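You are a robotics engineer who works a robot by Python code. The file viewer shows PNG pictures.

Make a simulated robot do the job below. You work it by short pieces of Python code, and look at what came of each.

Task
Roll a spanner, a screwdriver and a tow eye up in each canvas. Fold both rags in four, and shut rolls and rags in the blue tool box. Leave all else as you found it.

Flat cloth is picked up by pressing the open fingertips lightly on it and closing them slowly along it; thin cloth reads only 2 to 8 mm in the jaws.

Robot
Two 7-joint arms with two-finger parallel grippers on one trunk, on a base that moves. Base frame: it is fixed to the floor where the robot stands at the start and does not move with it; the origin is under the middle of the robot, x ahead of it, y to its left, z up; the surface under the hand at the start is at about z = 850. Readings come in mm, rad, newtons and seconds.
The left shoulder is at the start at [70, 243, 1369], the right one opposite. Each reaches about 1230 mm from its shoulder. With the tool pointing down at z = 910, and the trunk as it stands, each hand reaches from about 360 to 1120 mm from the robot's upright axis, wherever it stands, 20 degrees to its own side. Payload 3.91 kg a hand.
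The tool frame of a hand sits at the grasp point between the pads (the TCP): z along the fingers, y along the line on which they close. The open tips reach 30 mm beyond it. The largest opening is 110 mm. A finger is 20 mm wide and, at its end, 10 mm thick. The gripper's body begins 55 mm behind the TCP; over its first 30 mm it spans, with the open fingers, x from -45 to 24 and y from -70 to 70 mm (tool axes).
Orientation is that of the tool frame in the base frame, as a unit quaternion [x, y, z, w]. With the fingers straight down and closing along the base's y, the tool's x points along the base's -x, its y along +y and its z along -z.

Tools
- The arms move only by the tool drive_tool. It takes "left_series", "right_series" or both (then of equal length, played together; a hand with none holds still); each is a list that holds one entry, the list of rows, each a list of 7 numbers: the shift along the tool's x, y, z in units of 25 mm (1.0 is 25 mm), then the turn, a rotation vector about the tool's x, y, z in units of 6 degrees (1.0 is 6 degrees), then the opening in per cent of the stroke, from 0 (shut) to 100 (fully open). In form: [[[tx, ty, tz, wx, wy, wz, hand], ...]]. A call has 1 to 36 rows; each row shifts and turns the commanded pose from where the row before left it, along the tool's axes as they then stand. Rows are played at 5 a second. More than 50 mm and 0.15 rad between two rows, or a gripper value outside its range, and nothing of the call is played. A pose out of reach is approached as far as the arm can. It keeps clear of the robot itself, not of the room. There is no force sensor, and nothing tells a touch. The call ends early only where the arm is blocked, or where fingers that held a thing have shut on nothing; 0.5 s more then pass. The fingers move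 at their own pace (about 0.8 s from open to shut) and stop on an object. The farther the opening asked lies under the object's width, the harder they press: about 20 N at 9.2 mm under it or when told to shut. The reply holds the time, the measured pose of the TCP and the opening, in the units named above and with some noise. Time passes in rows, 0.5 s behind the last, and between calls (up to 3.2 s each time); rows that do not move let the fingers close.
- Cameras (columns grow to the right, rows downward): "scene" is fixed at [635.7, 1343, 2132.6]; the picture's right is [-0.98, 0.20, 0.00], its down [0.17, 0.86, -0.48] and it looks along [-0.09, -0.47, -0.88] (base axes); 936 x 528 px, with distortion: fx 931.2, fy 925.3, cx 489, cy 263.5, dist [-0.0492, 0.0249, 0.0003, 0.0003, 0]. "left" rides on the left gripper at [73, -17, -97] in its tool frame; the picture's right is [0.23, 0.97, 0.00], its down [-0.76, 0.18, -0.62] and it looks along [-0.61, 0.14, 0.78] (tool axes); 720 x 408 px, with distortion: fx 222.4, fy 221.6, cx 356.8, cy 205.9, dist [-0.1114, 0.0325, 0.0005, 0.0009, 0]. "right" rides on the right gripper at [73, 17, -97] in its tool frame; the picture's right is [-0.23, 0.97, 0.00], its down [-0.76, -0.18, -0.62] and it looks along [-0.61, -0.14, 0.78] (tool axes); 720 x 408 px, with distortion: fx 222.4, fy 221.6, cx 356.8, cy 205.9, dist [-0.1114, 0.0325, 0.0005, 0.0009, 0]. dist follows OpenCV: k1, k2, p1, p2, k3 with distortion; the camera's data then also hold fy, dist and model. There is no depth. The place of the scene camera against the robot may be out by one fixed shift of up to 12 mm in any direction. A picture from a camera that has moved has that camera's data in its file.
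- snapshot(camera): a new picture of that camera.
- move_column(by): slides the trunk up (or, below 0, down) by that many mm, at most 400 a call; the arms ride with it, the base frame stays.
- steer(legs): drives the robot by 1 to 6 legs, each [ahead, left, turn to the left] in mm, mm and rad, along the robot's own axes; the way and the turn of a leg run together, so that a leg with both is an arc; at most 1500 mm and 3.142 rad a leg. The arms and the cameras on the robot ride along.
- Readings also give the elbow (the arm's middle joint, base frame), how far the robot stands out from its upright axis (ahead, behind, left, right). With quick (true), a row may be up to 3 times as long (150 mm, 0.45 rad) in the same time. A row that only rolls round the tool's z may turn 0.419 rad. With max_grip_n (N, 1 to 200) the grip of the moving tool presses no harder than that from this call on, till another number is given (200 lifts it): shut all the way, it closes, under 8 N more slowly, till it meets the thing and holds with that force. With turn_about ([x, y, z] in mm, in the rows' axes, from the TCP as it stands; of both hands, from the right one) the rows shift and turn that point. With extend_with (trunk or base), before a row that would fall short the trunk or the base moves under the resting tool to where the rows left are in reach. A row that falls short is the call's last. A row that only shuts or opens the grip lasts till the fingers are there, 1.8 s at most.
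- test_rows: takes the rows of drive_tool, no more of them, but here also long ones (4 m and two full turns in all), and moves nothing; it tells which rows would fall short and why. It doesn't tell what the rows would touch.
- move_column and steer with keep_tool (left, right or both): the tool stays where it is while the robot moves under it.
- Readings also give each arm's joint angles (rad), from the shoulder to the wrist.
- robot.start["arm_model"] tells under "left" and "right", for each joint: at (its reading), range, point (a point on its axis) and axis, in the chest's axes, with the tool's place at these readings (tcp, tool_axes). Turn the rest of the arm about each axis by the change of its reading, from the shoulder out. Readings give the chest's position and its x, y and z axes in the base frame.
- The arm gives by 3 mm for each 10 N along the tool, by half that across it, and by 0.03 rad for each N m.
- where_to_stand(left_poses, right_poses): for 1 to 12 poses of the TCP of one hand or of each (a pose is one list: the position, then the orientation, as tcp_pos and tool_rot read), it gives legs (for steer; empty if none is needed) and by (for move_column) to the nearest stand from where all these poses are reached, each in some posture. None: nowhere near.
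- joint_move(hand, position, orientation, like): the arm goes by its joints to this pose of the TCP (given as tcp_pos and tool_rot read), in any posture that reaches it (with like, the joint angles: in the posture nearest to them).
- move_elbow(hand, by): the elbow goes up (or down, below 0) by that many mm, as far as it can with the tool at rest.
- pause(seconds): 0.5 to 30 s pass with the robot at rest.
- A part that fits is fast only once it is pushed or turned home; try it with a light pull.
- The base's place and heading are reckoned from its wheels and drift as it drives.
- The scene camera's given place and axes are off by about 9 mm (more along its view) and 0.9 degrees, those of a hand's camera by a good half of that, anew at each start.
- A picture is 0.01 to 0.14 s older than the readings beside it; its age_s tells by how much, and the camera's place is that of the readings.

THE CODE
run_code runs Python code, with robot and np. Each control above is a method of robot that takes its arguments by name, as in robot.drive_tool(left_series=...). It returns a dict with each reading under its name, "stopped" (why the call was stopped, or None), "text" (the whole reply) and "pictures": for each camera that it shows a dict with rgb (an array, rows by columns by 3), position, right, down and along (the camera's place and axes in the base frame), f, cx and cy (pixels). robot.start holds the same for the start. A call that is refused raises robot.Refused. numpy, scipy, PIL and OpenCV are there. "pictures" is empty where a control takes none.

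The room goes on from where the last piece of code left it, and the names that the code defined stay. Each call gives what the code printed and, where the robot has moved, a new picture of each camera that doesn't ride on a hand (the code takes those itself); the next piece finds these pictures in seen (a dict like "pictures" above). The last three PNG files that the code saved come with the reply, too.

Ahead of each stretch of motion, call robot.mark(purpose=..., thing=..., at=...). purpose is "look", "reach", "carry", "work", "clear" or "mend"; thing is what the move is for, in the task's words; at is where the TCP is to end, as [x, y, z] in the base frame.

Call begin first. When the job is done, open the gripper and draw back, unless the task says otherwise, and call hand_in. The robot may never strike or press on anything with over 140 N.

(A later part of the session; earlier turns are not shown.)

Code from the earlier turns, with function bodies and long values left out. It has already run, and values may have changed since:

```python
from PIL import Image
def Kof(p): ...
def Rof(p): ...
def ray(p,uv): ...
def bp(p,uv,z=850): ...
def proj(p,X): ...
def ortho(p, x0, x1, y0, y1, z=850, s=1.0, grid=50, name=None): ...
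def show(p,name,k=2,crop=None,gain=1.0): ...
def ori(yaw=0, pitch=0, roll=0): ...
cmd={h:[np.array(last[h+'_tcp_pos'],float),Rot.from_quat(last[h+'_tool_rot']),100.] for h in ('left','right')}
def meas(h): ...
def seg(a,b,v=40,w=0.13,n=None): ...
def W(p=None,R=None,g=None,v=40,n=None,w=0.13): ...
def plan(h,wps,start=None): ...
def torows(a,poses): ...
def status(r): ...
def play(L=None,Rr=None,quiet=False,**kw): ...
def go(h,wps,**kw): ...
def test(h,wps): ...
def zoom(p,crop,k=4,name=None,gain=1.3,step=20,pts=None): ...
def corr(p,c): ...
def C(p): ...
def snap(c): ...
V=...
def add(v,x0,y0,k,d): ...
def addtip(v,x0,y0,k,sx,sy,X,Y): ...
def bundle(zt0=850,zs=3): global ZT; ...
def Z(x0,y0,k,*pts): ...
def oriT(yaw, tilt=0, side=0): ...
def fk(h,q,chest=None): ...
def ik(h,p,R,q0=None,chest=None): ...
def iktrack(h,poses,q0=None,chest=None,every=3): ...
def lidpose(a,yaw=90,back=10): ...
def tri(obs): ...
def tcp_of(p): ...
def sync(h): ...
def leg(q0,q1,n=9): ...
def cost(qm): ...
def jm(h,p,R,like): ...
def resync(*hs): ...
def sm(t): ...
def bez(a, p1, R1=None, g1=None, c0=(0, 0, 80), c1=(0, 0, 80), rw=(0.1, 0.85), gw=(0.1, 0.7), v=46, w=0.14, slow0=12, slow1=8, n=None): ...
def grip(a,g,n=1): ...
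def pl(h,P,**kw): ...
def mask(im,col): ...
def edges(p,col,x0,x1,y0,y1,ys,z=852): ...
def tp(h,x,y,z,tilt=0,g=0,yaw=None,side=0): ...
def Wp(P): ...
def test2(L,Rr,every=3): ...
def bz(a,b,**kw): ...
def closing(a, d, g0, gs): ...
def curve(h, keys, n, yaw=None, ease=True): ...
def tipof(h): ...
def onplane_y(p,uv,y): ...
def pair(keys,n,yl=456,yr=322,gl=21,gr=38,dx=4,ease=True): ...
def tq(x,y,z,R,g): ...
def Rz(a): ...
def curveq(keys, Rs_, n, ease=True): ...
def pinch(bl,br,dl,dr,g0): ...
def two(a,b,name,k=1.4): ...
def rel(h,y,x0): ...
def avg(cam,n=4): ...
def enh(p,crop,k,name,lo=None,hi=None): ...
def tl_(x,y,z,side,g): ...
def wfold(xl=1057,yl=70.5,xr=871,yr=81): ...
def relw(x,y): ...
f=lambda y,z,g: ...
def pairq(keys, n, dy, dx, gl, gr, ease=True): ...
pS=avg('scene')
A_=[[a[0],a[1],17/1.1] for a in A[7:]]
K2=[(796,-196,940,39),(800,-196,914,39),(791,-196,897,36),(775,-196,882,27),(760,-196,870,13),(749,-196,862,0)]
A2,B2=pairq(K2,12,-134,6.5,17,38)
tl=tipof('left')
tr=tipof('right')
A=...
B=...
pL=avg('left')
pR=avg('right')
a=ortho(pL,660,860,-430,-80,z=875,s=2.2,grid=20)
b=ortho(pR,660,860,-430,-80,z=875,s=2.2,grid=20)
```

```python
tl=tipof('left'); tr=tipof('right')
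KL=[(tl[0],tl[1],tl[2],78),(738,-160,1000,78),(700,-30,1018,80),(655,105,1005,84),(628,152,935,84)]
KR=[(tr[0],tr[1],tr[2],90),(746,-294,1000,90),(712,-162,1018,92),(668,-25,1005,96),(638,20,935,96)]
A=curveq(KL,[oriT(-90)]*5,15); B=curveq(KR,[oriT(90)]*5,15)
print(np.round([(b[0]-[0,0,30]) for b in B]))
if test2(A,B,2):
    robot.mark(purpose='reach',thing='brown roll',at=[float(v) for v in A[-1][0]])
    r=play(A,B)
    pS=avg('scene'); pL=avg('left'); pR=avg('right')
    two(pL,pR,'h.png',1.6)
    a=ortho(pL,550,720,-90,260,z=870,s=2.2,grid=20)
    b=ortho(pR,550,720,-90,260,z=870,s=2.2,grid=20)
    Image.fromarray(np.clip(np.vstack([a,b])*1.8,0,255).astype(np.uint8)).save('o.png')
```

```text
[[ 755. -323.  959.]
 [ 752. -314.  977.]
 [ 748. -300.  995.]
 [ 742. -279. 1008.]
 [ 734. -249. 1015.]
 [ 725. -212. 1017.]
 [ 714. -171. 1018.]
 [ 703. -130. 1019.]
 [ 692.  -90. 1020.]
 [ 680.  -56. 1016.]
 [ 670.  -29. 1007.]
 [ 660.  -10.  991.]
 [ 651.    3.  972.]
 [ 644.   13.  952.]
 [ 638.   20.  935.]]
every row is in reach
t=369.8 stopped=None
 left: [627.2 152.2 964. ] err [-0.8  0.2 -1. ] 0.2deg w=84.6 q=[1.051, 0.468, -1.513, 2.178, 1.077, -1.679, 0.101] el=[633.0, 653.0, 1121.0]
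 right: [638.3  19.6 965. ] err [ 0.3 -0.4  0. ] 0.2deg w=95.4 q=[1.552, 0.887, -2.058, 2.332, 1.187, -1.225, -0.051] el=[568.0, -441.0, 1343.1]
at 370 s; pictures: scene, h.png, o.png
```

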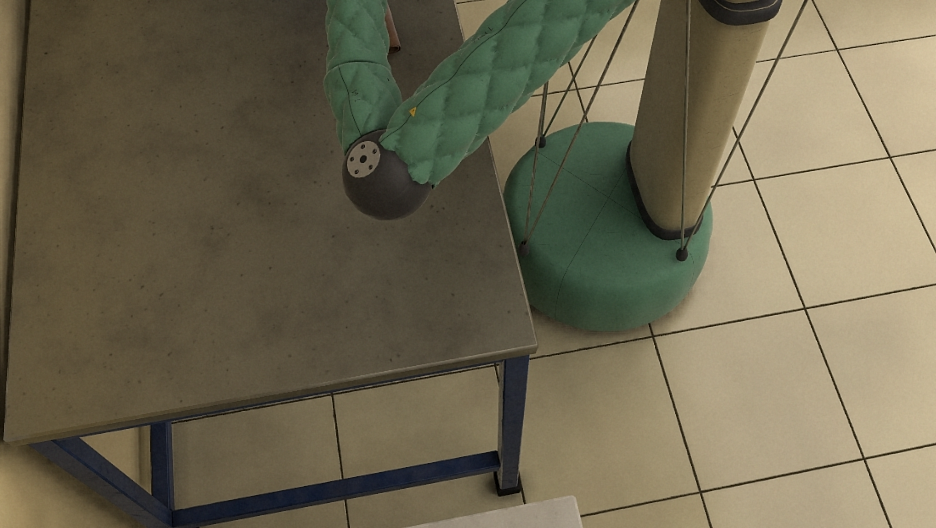

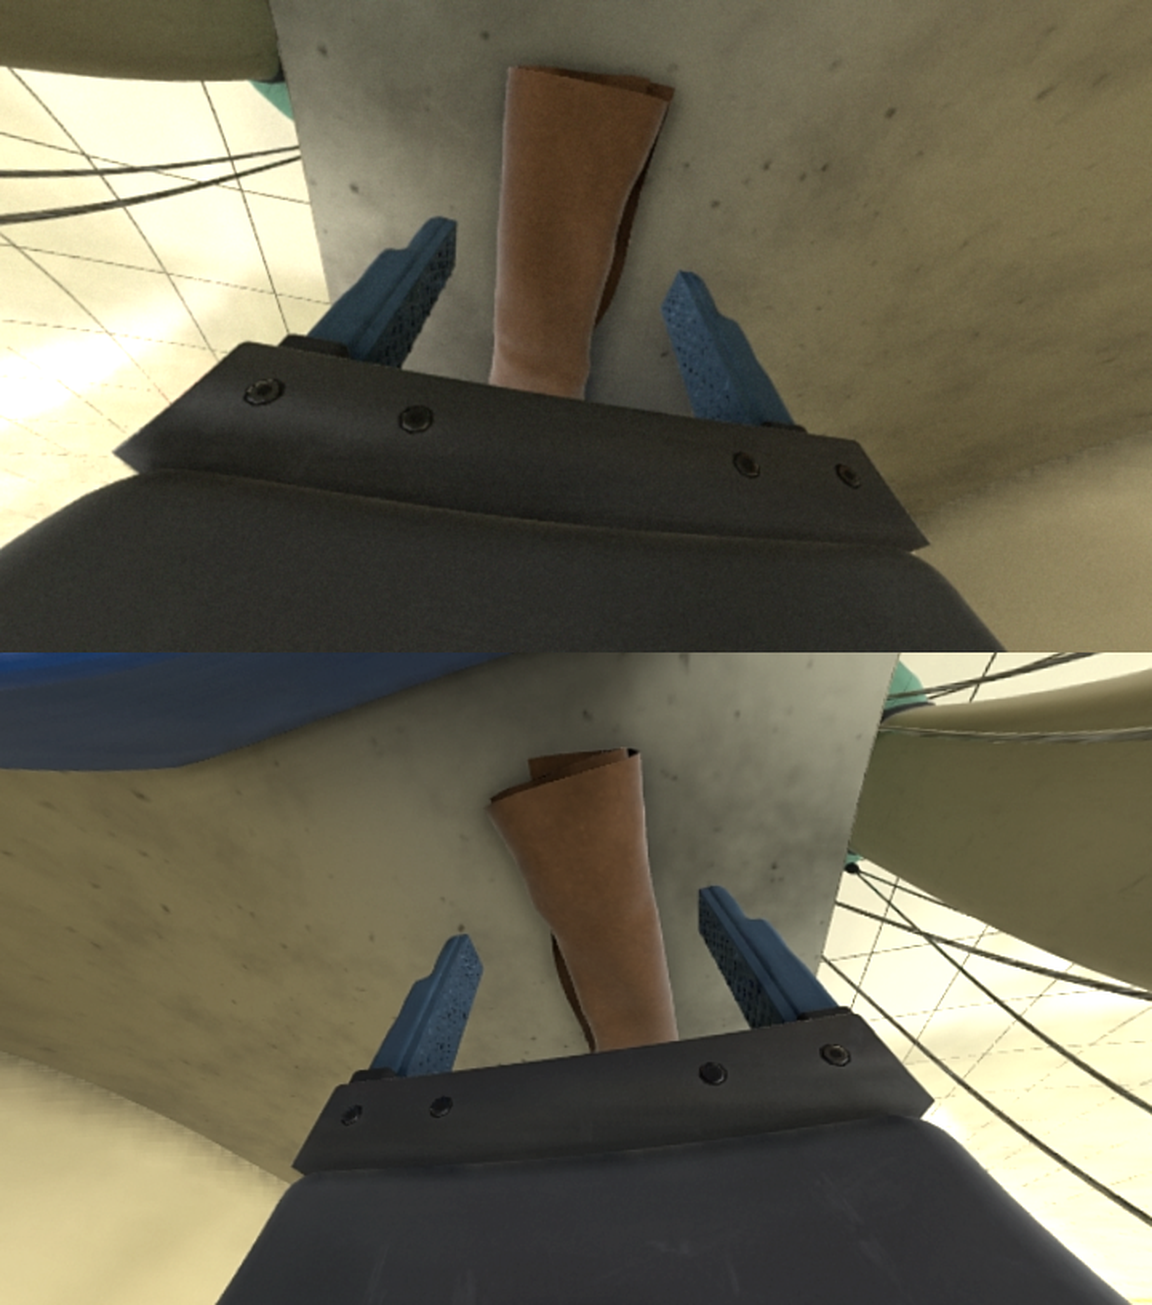

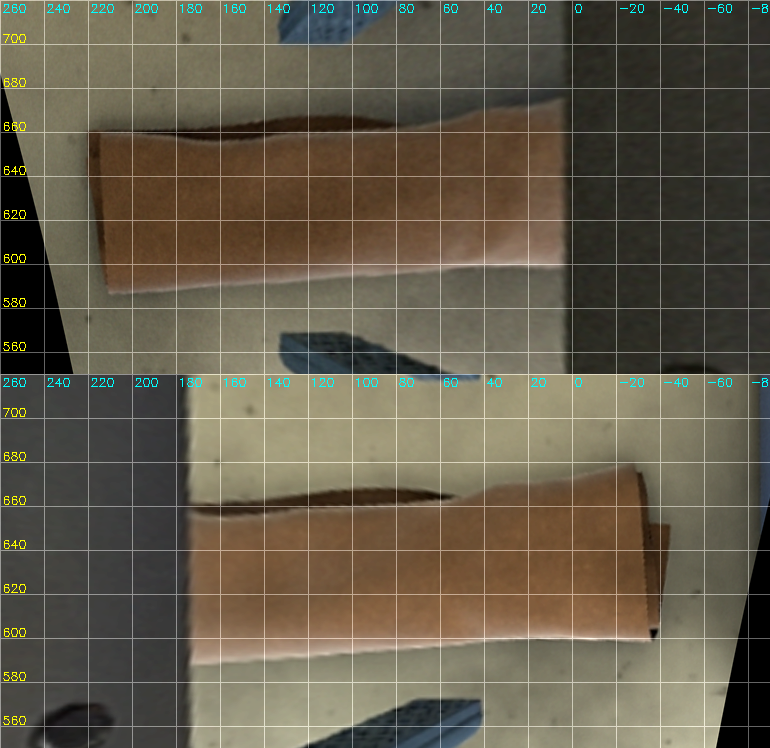

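```python
bl=tp('left',624.5,152,854,0,84); br=tp('right',636,22,854,0,96)
PL=bz(cmd['left'],bl,c0=(-2,0,-20),c1=(0,0,30),n=6); PR=bz(cmd['right'],br,c0=(-1,2,-20),c1=(0,0,30),n=6)
for gl,gr in zip([70,56,43,32,20,20,20],[83,70,58,48,37,37,37]):
    PL.append([bl[0],bl[1],gl/1.1]); PR.append([br[0],br[1],gr/1.1])
robot.mark(purpose='reach',thing='brown roll',at=[float(v) for v in bl[0]])
r=play(PL,PR,max_grip_n=20)
pL=avg('left'); pR=avg('right')
two(pL,pR,'h.png',1.5)
```

```text
t=378.9 stopped=None
 left: [624.3 151.9 883.2] err [-0.2 -0.1 -0.8] 0.3deg w=30.1 q=[0.983, 0.468, -1.593, 2.098, 0.962, -1.588, 0.065] el=[614.0, 653.0, 1091.0]
 right: [637.   22.1 884.7] err [1.  0.1 0.7] 0.7deg w=53.6 q=[1.44, 0.838, -2.108, 2.241, 1.066, -1.152, -0.019] el=[580.0, -423.0, 1300.0]
at 379 s; pictures: scene, h.png
```

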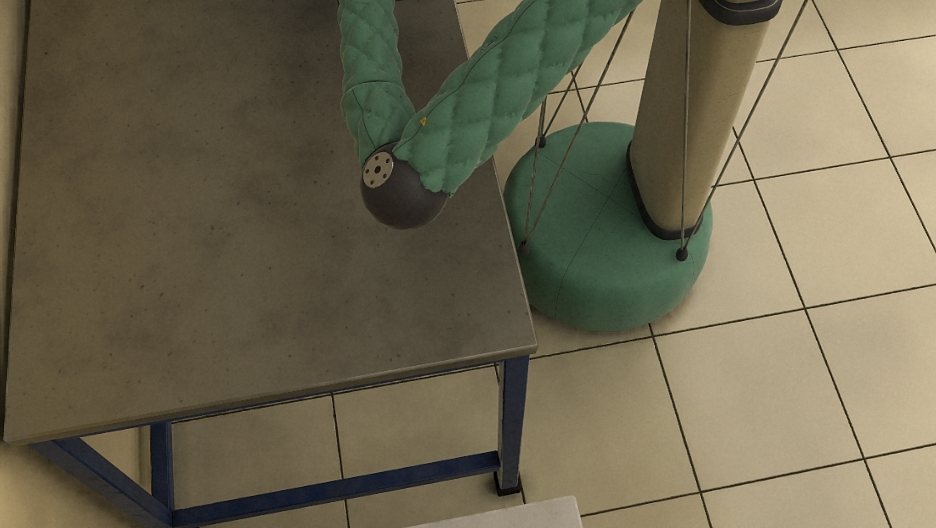

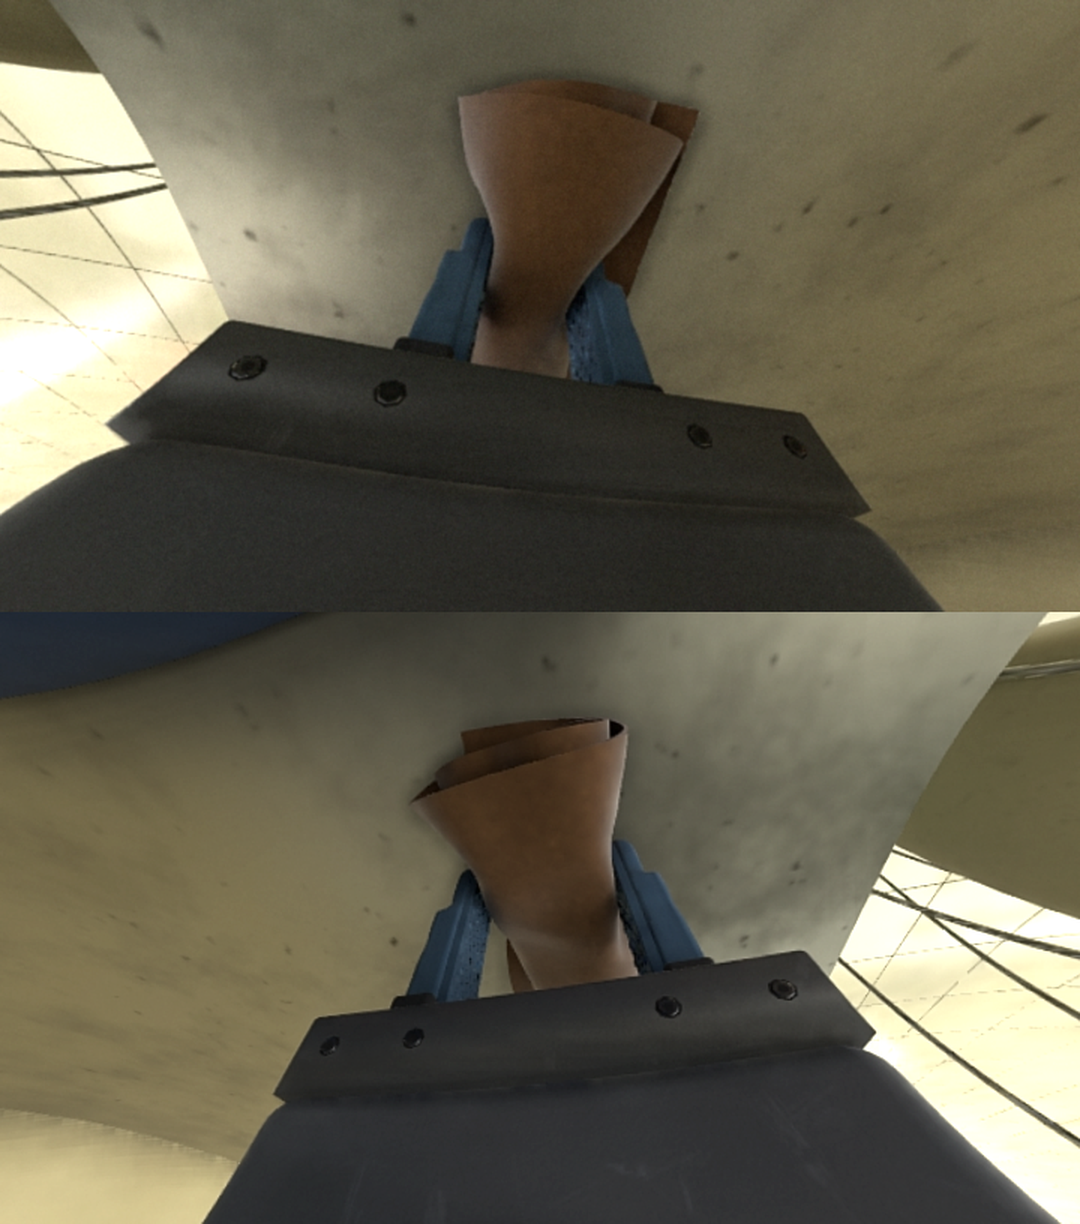

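```python
K=[(624.5,152,854,0),(640,152,915,5),(680,146,990,12),(722,100,1050,17),(738,-30,1066,22),(728,-155,1058,28),(706,-193,1002,32),(695,-196,945,34)]
A,B=pairq(K,28,-130,11.5,19,37)
tips=np.array([a[0]+a[1].apply([0,0,30]) for a in A]); print(np.round(tips[::2])); print(np.round(np.linalg.norm(np.diff(tips,axis=0),axis=1)))
K2=[(695,-196,945,34),(698,-196,916,32),(689,-196,898,27),(674,-196,885,18),(656,-196,875,8),(643,-196,869,1),(640,-196,864.5,0)]
A2,B2=pairq(K2,12,-130,11.5,19,37)
if test2(A+A2,B+B2,2):
    robot.mark(purpose='carry',thing='brown roll',at=[640,-196,894])
    r=play(A,B)
    pL=avg('left'); pR=avg('right')
    two(pL,pR,'h.png',1.6)
```

```text
[[ 627.  152.  866.]
 [ 634.  152.  895.]
 [ 646.  152.  929.]
 [ 666.  150.  968.]
 [ 692.  139. 1008.]
 [ 716.  112. 1043.]
 [ 732.   64. 1061.]
 [ 737.    3. 1065.]
 [ 738.  -63. 1068.]
 [ 734. -122. 1068.]
 [ 725. -164. 1051.]
 [ 711. -187. 1019.]
 [ 702. -196.  985.]
 [ 697. -196.  957.]]
[14. 16. 17. 19. 21. 23. 24. 25. 26. 26. 26. 28. 30. 32. 33. 33. 31. 28. 25. 22. 22. 21. 19. 17. 15. 14. 12.]
every row is in reach
STOPPED t: 383.1
left_tcp_pos: [723.5, -98.9, 1095.7]
left_tool_rot: [0.691, 0.689, 0.153, 0.156]
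left_gripper_width: 25.9
left_joint angles: [1.285, -0.014, -1.513, 1.831, 0.86, -1.785, 0.166]
left_elbow: [718.0, 398.0, 1218.0]
right_tcp_pos: [734.5, -229.9, 1101.0]
right_tool_rot: [-0.69, 0.69, -0.153, 0.154]
right_gripper_width: 36.4
right_joint angles: [1.782, 1.452, -2.002, 2.316, 1.059, -1.124, -0.579]
right_elbow: [300.0, -576.0, 1374.0]
left joints allow a turn about the tool's z of: [3.491, -3.142]
right joints allow a turn about the tool's z of: [3.491, -2.443]
trunk travel left (down, up): [-814.0, 126.0]
robot x, y, heading: [128.6, 196.0, -0.001]
stands out: [680.0, 270.0, 300.0, 870.0]
chest position: [141.2, 192.7, 1367.8]
chest axes: [[1.0, 0.0017, -0.0084], [-0.0017, 1.0, 0.0047], [0.0084, -0.0047, 1.0]]
stopped in row 19 (right hand): the held thing left the tool; the commanded pose is now the measured one
t=383.1 stopped=stopped in row 19 (right hand): the held thing left the tool; the commanded pose is now the measured one
 left: [ 723.5  -98.9 1095.7] err [ 45.3  97.1 125.8] 8.8deg w=25.9 q=[1.285, -0.014, -1.513, 1.831, 0.86, -1.785, 0.166] el=[718.0, 398.0, 1218.0]
 right: [ 734.5 -229.9 1101. ] err [ 46.7  96.1 124.4] 8.9deg w=36.4 q=[1.782, 1.452, -2.002, 2.316, 1.059, -1.124, -0.579] el=[300.0, -576.0, 1374.0]
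at 385 s; pictures: scene, h.png
```

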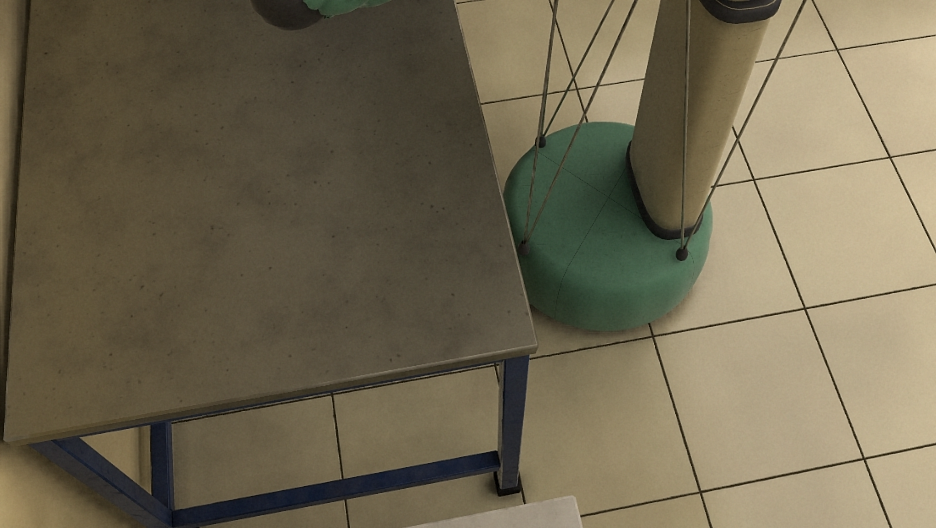

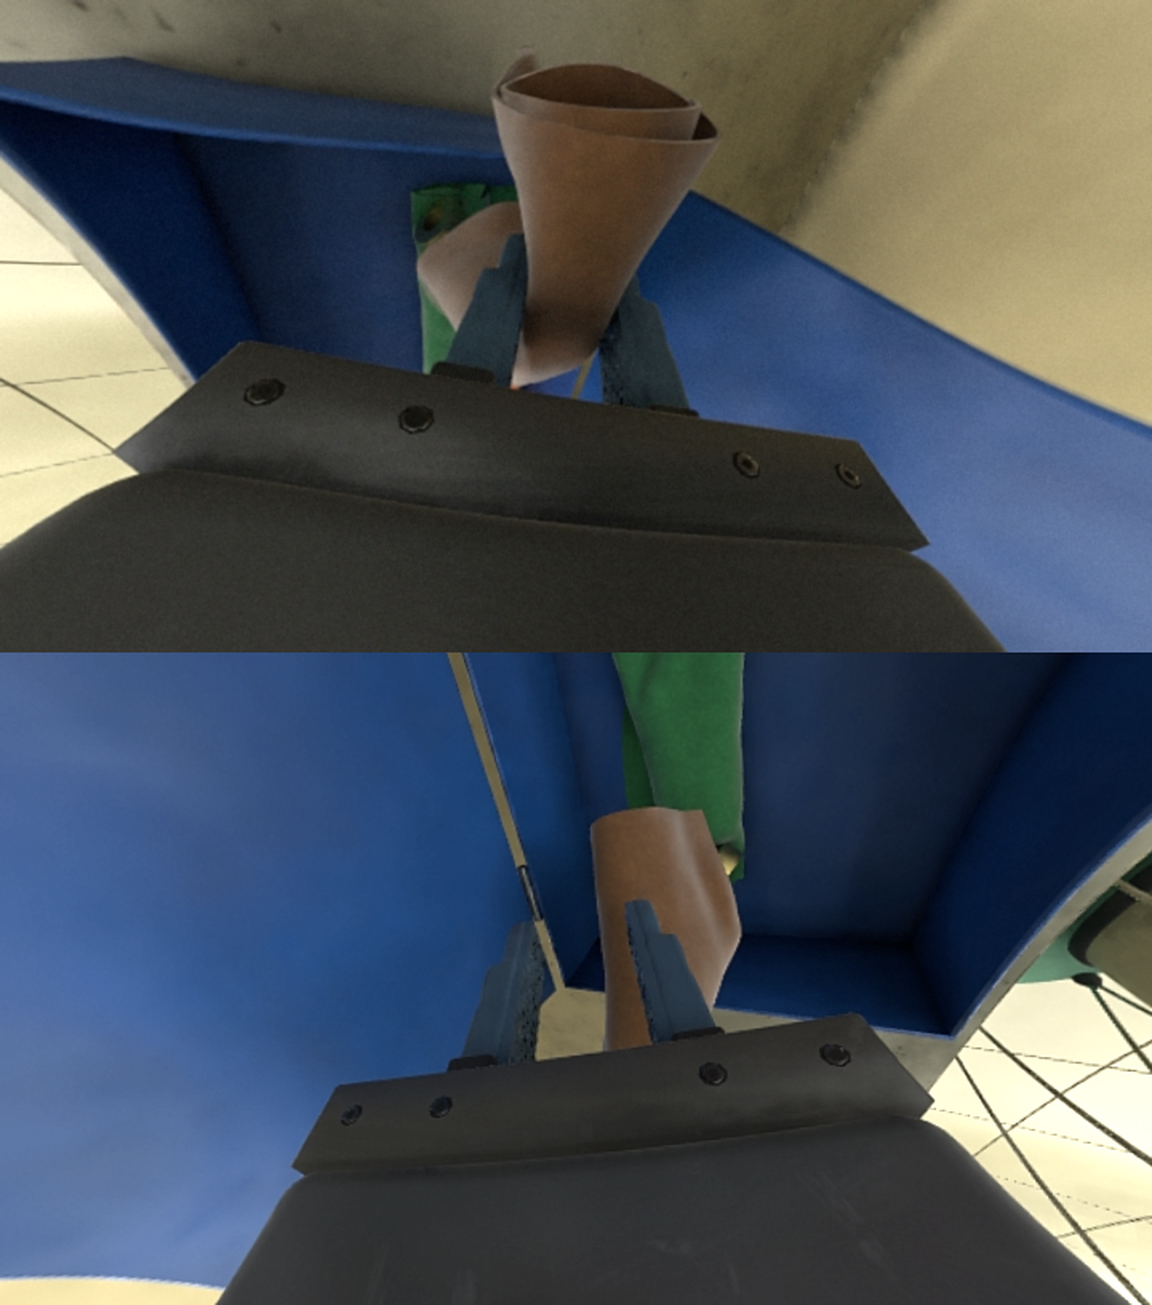

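```python
pL=avg('left',10); pR=avg('right',10)
zoom(pL,(230,10,470,260),5,'zl.png',2.2)
zoom(pR,(330,0,510,260),5,'zr.png',2.0)
print(tipof('left'),tipof('right'),pL['position'],pR['position'])
```

```text
[ 736.3  -99.  1068.6] [ 747.2 -229.9 1073.8] [ 672.2  -32.2 1174.1] [ 679.3 -309.3 1185.6]
at 385 s; pictures: zl.png, zr.png
```

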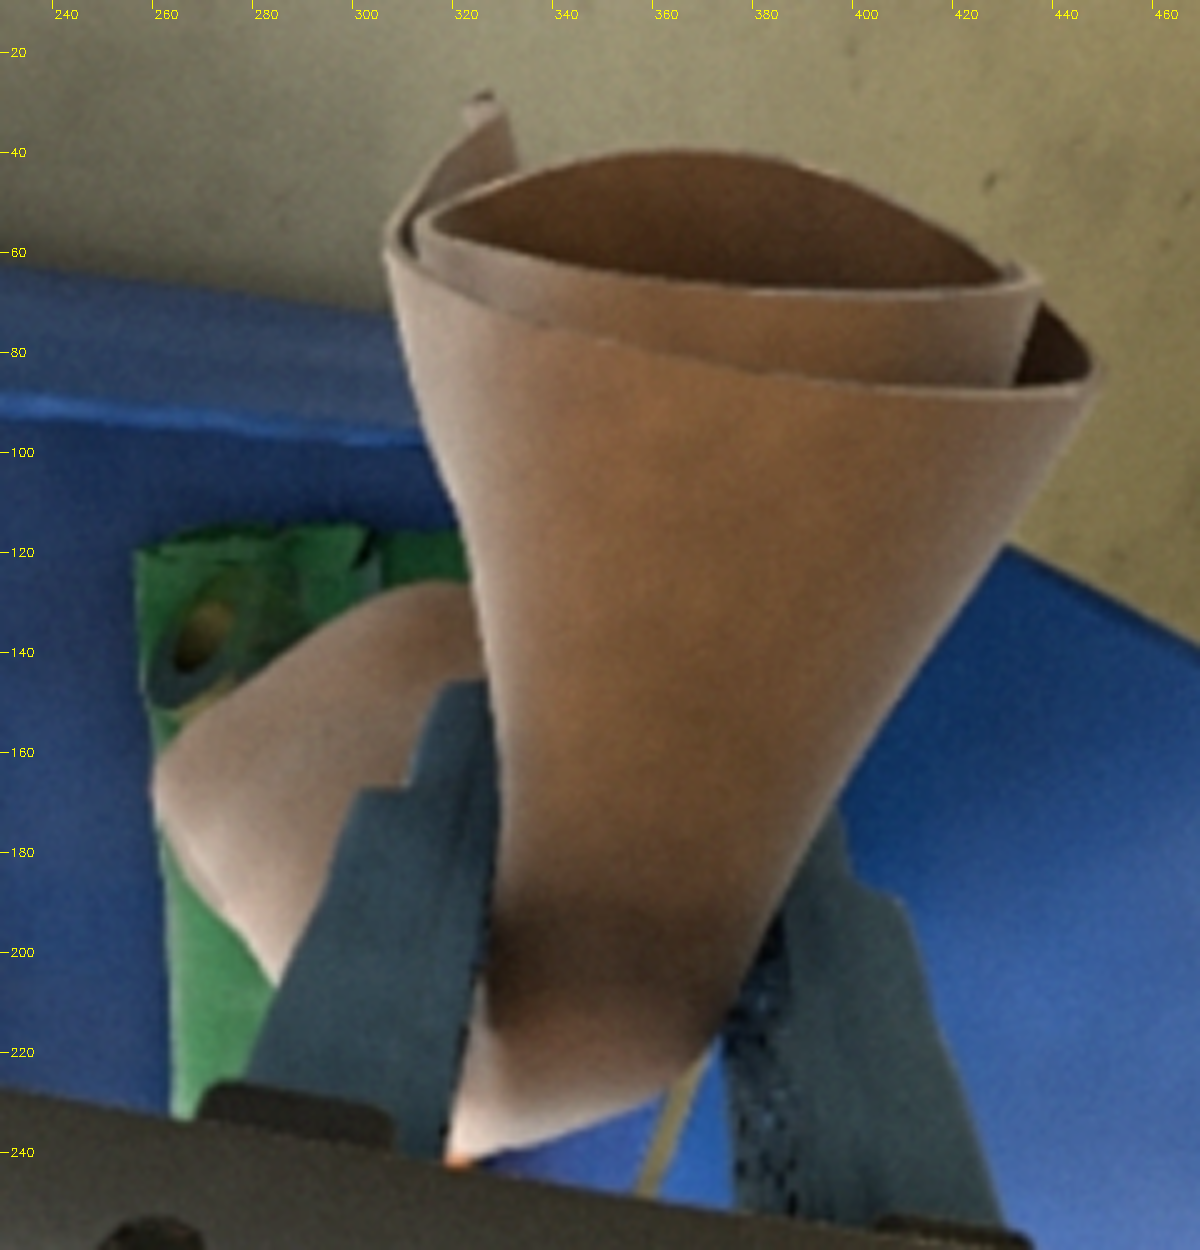

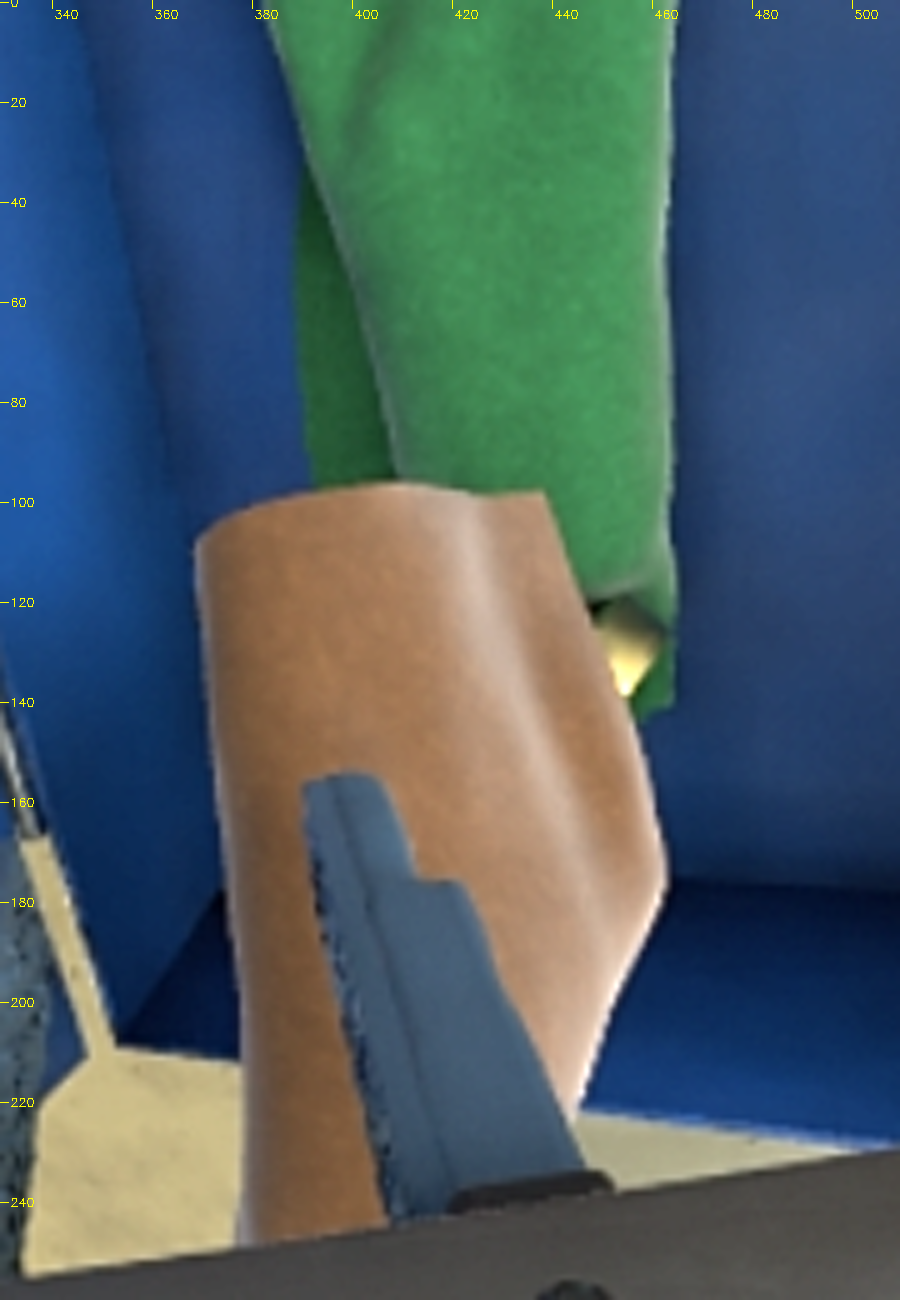

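```python
pL=avg('left',24); pR=avg('right',24)
zoom(pL,(245,100,335,185),12,'zl.png',3.2)
zoom(pR,(400,85,480,190),10,'zr.png',2.0)
for z in (860,875,890,905,920):
    print(z,'ring L',bp(pL,(270,137),z)[0],' ring R',bp(pR,(457,126),z)[0])
for z in (900,920,940,960,980):
    print(z,'L',[np.round(bp(pL,uv,z)[0][:2]) for uv in [(260,166),(285,145),(318,126)]],' R',[np.round(bp(pR,uv,z)[0][:2]) for uv in [(369,108),(410,96),(438,98),(463,175)]])
```

```text
860 ring L [ 713.6 -175.3  860. ]  ring R [ 706.7 -178.8  860. ]
875 ring L [ 711.7 -168.5  875. ]  ring R [ 705.5 -184.8  875. ]
890 ring L [ 709.7 -161.7  890. ]  ring R [ 704.2 -190.8  890. ]
905 ring L [ 707.7 -154.8  905. ]  ring R [ 703.  -196.8  905. ]
920 ring L [ 705.7 -148.   920. ]  ring R [ 701.7 -202.8  920. ]
900 L [array([ 695., -199.]), array([ 727., -168.]), array([ 769., -140.])]  R [array([ 817., -224.]), array([ 759., -235.]), array([ 726., -230.]), array([ 692., -123.])]
920 L [array([ 694., -187.]), array([ 723., -158.]), array([ 762., -132.])]  R [array([ 808., -230.]), array([ 754., -240.]), array([ 723., -236.]), array([ 691., -136.])]
940 L [array([ 692., -174.]), array([ 719., -148.]), array([ 755., -124.])]  R [array([ 798., -236.]), array([ 748., -246.]), array([ 719., -241.]), array([ 691., -149.])]
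960 L [array([ 690., -162.]), array([ 715., -138.]), array([ 748., -117.])]  R [array([ 788., -242.]), array([ 742., -251.]), array([ 716., -247.]), array([ 690., -162.])]
980 L [array([ 689., -150.]), array([ 711., -128.]), array([ 741., -109.])]  R [array([ 779., -248.]), array([ 737., -256.]), array([ 713., -252.]), array([ 689., -175.])]
at 385 s; pictures: zl.png, zr.png
```

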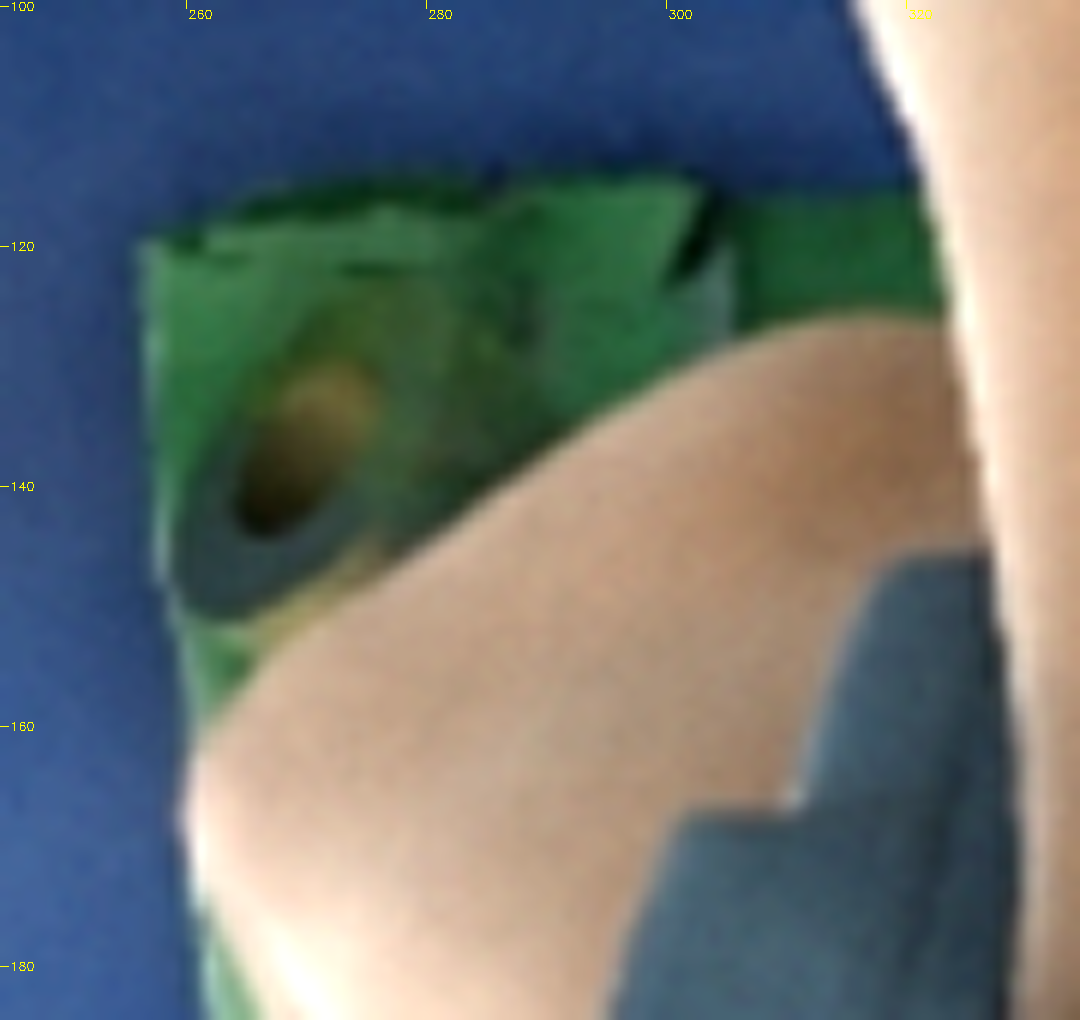

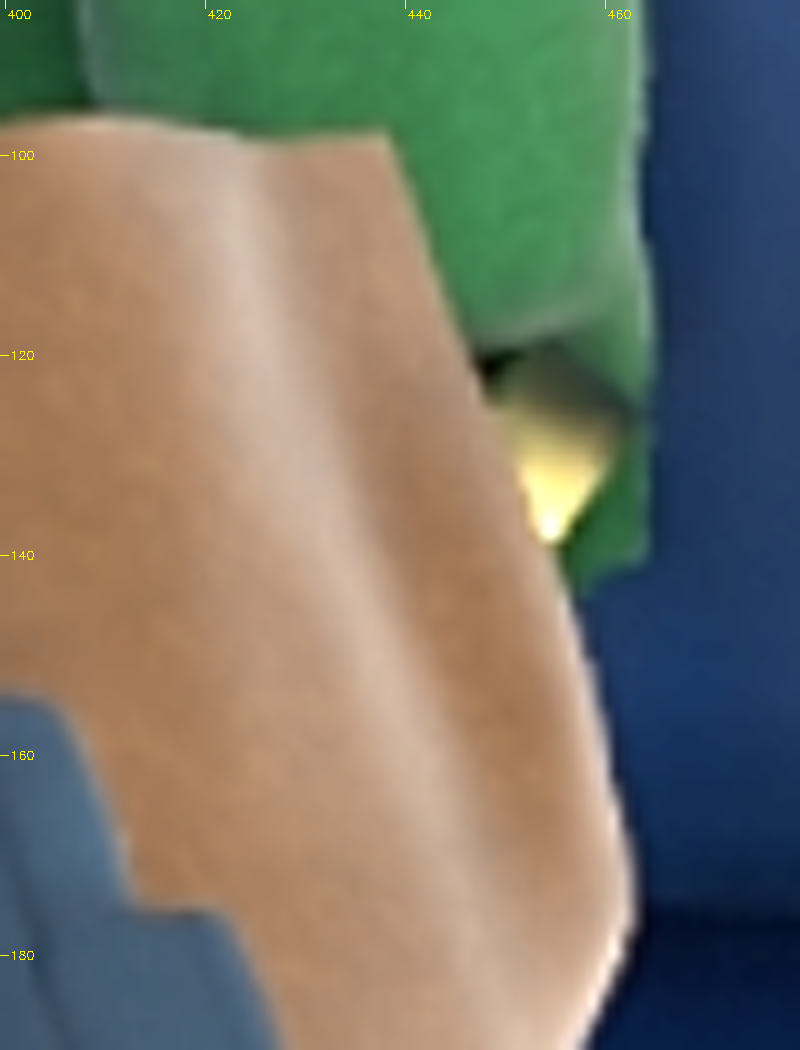

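```python
lk=tq(655,-315,965,oriT(70,9,23),90)
P=bz(cmd['right'],lk,c0=(-20,-50,0),c1=(0,-10,50),gw=(0,0.7),slow0=14,slow1=12)
print(np.round([p[0]+p[1].apply([0,0,30]) for p in P]))
r=robot.test_rows(right_series=[torows(cmd['right'],P)]); print(r['text'])
if 'every row' in r['text']:
    robot.mark(purpose='look',thing='tow eye and brown roll',at=[float(v) for v in lk[0]])
    r=pl('right',P)
    pR=avg('right',10); pL=avg('left',10)
    show(pR,'r.png',2,gain=1.8)
    zoom(pR,(260,110,470,260),6,'zr.png',2.0)
```

```text
[[ 737. -249. 1071.]
 [ 718. -272. 1059.]
 [ 701. -288. 1045.]
 [ 685. -301. 1028.]
 [ 669. -311. 1008.]
 [ 657. -316.  981.]
 [ 655. -315.  965.]]
every row is in reach
t=387.7 stopped=None
 left: [ 723.3  -99.9 1095.6] err [-0.2 -1.  -0.1] 0.1deg w=25.9 q=[1.285, -0.014, -1.513, 1.829, 0.86, -1.785, 0.164] el=[718.0, 399.0, 1218.0]
 right: [ 649.9 -327.4  992.5] err [-0.8 -0.7  0.2] 0.3deg w=90.2 q=[1.635, 1.662, -2.047, 2.114, 1.686, -0.92, -0.93] el=[186.0, -585.0, 1351.0]
at 388 s; pictures: scene, r.png, zr.png
```

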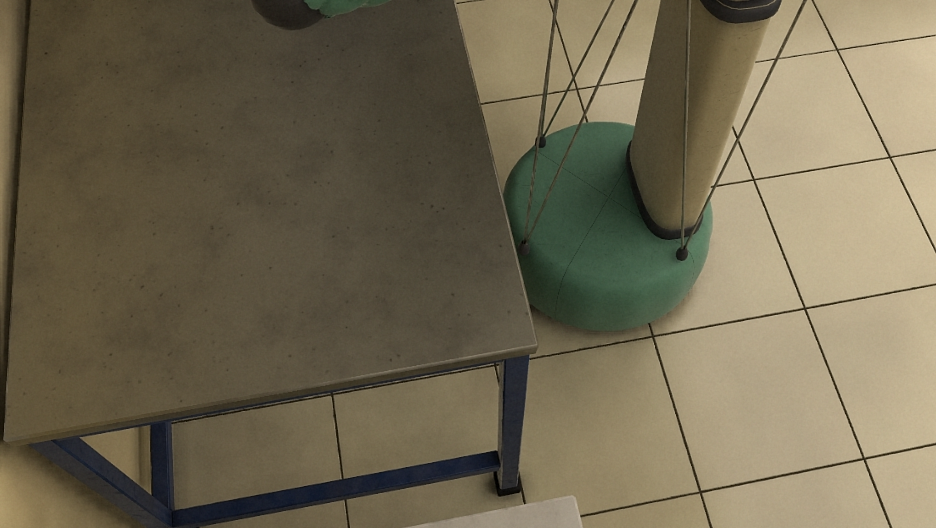

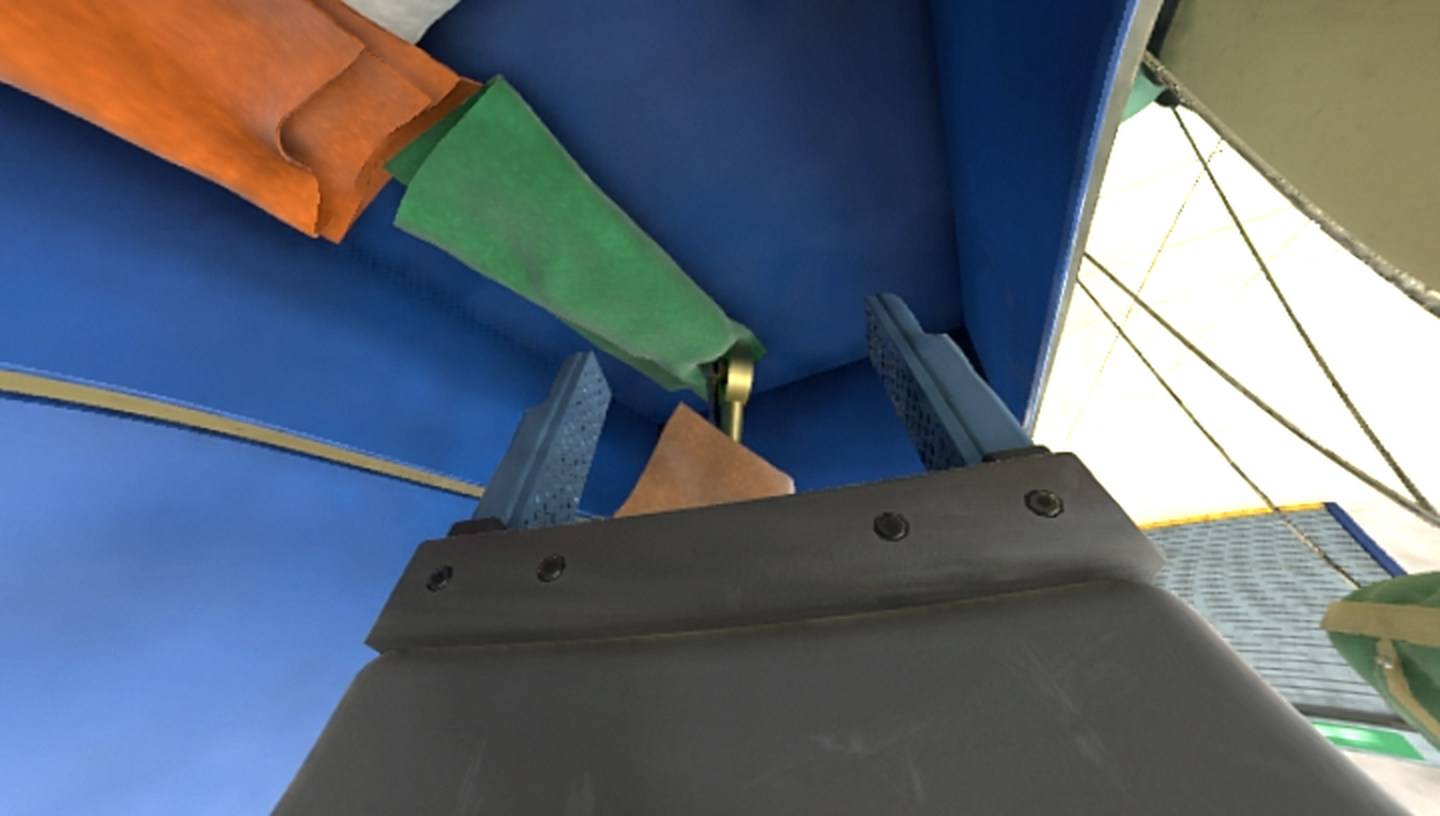

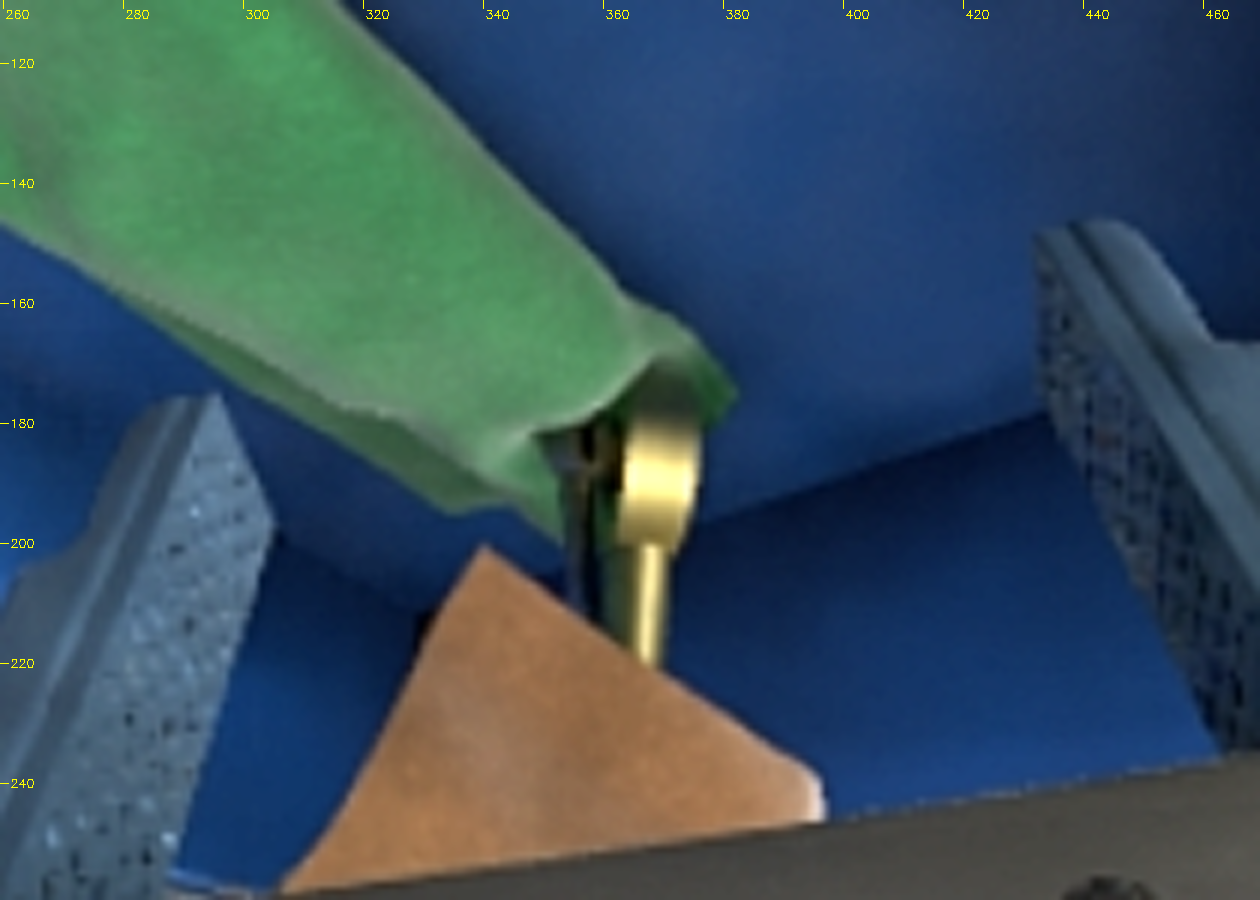

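```python
import linecache
fn=tp.__code__.co_filename; print(fn, pairq.__code__.co_filename)
import re
pat=re.sub(r'\d+',r'\\d+',re.escape(fn))
mine=[k for k in linecache.cache if re.fullmatch(pat,k)]
print(len(mine))
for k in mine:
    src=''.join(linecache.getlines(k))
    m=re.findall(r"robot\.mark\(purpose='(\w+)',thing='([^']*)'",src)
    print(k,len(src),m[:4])
```

```text
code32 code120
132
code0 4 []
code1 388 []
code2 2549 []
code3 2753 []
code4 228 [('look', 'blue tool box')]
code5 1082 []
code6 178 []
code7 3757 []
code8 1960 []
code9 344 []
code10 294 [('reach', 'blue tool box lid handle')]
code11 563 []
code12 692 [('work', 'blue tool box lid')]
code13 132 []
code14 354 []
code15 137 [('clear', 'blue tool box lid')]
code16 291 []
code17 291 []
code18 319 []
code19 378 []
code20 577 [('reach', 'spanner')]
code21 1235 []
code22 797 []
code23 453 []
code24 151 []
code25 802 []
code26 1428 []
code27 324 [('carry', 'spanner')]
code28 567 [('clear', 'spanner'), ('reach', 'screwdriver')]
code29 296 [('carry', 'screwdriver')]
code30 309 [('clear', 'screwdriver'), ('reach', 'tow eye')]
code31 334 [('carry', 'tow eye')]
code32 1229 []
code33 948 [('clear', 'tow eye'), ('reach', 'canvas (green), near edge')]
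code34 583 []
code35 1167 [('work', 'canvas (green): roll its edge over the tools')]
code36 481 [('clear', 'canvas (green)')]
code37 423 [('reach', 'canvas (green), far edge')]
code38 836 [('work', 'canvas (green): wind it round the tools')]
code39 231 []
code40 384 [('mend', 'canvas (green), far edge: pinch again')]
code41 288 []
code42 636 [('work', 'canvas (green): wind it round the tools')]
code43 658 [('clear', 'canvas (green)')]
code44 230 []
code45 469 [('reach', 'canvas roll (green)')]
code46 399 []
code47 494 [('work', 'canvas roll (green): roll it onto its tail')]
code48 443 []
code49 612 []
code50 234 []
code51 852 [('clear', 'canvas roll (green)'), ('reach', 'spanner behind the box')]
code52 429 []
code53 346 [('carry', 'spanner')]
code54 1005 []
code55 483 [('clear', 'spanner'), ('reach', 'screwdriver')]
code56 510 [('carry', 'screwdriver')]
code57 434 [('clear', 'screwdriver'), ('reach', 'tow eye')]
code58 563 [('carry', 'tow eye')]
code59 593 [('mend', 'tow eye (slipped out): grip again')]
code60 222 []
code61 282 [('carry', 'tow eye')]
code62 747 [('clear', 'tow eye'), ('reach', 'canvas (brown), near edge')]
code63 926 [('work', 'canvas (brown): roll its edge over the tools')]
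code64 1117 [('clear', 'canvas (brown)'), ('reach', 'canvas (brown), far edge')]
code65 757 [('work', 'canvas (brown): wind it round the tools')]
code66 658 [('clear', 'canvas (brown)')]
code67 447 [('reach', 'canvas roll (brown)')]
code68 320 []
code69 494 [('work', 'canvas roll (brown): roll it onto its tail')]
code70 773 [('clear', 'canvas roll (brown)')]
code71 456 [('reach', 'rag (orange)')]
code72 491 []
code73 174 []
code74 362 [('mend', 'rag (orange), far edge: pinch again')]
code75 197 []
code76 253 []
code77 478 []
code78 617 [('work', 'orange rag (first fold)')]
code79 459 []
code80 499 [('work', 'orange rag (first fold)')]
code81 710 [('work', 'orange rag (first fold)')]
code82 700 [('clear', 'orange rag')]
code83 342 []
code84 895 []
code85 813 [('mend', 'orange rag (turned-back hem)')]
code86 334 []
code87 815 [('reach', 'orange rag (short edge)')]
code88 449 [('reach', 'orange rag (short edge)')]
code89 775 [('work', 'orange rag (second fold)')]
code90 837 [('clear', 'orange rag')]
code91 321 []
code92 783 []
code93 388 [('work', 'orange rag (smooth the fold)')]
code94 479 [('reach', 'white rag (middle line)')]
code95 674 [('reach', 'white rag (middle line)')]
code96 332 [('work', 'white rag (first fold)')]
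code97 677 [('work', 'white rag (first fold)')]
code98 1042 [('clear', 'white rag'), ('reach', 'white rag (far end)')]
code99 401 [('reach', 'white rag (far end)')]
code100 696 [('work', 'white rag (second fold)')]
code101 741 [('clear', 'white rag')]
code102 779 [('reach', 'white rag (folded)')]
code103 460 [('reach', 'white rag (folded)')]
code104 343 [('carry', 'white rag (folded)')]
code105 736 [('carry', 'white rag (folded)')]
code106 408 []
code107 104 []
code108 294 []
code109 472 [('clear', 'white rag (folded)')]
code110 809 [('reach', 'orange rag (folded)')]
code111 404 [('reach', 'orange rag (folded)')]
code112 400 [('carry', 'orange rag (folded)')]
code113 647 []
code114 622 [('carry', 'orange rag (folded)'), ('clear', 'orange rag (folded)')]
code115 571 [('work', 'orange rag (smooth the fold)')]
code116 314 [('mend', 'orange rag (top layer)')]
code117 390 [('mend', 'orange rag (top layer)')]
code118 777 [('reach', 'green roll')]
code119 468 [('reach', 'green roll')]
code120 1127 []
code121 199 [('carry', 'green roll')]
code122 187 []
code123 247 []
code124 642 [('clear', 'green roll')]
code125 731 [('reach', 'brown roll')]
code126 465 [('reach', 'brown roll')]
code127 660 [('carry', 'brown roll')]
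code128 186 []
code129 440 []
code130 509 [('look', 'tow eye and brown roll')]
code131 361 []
at 388 s; pictures: none, as the robot has not moved
```

```python
S0=C(V['s0'])
ortho(S0,460,1120,40,860,z=853,s=1.6,grid=50,name='o.png');
show(V['l2'],'l2.png',2,gain=1.5)
```

```text
at 388 s; pictures: o.png, l2.png
```

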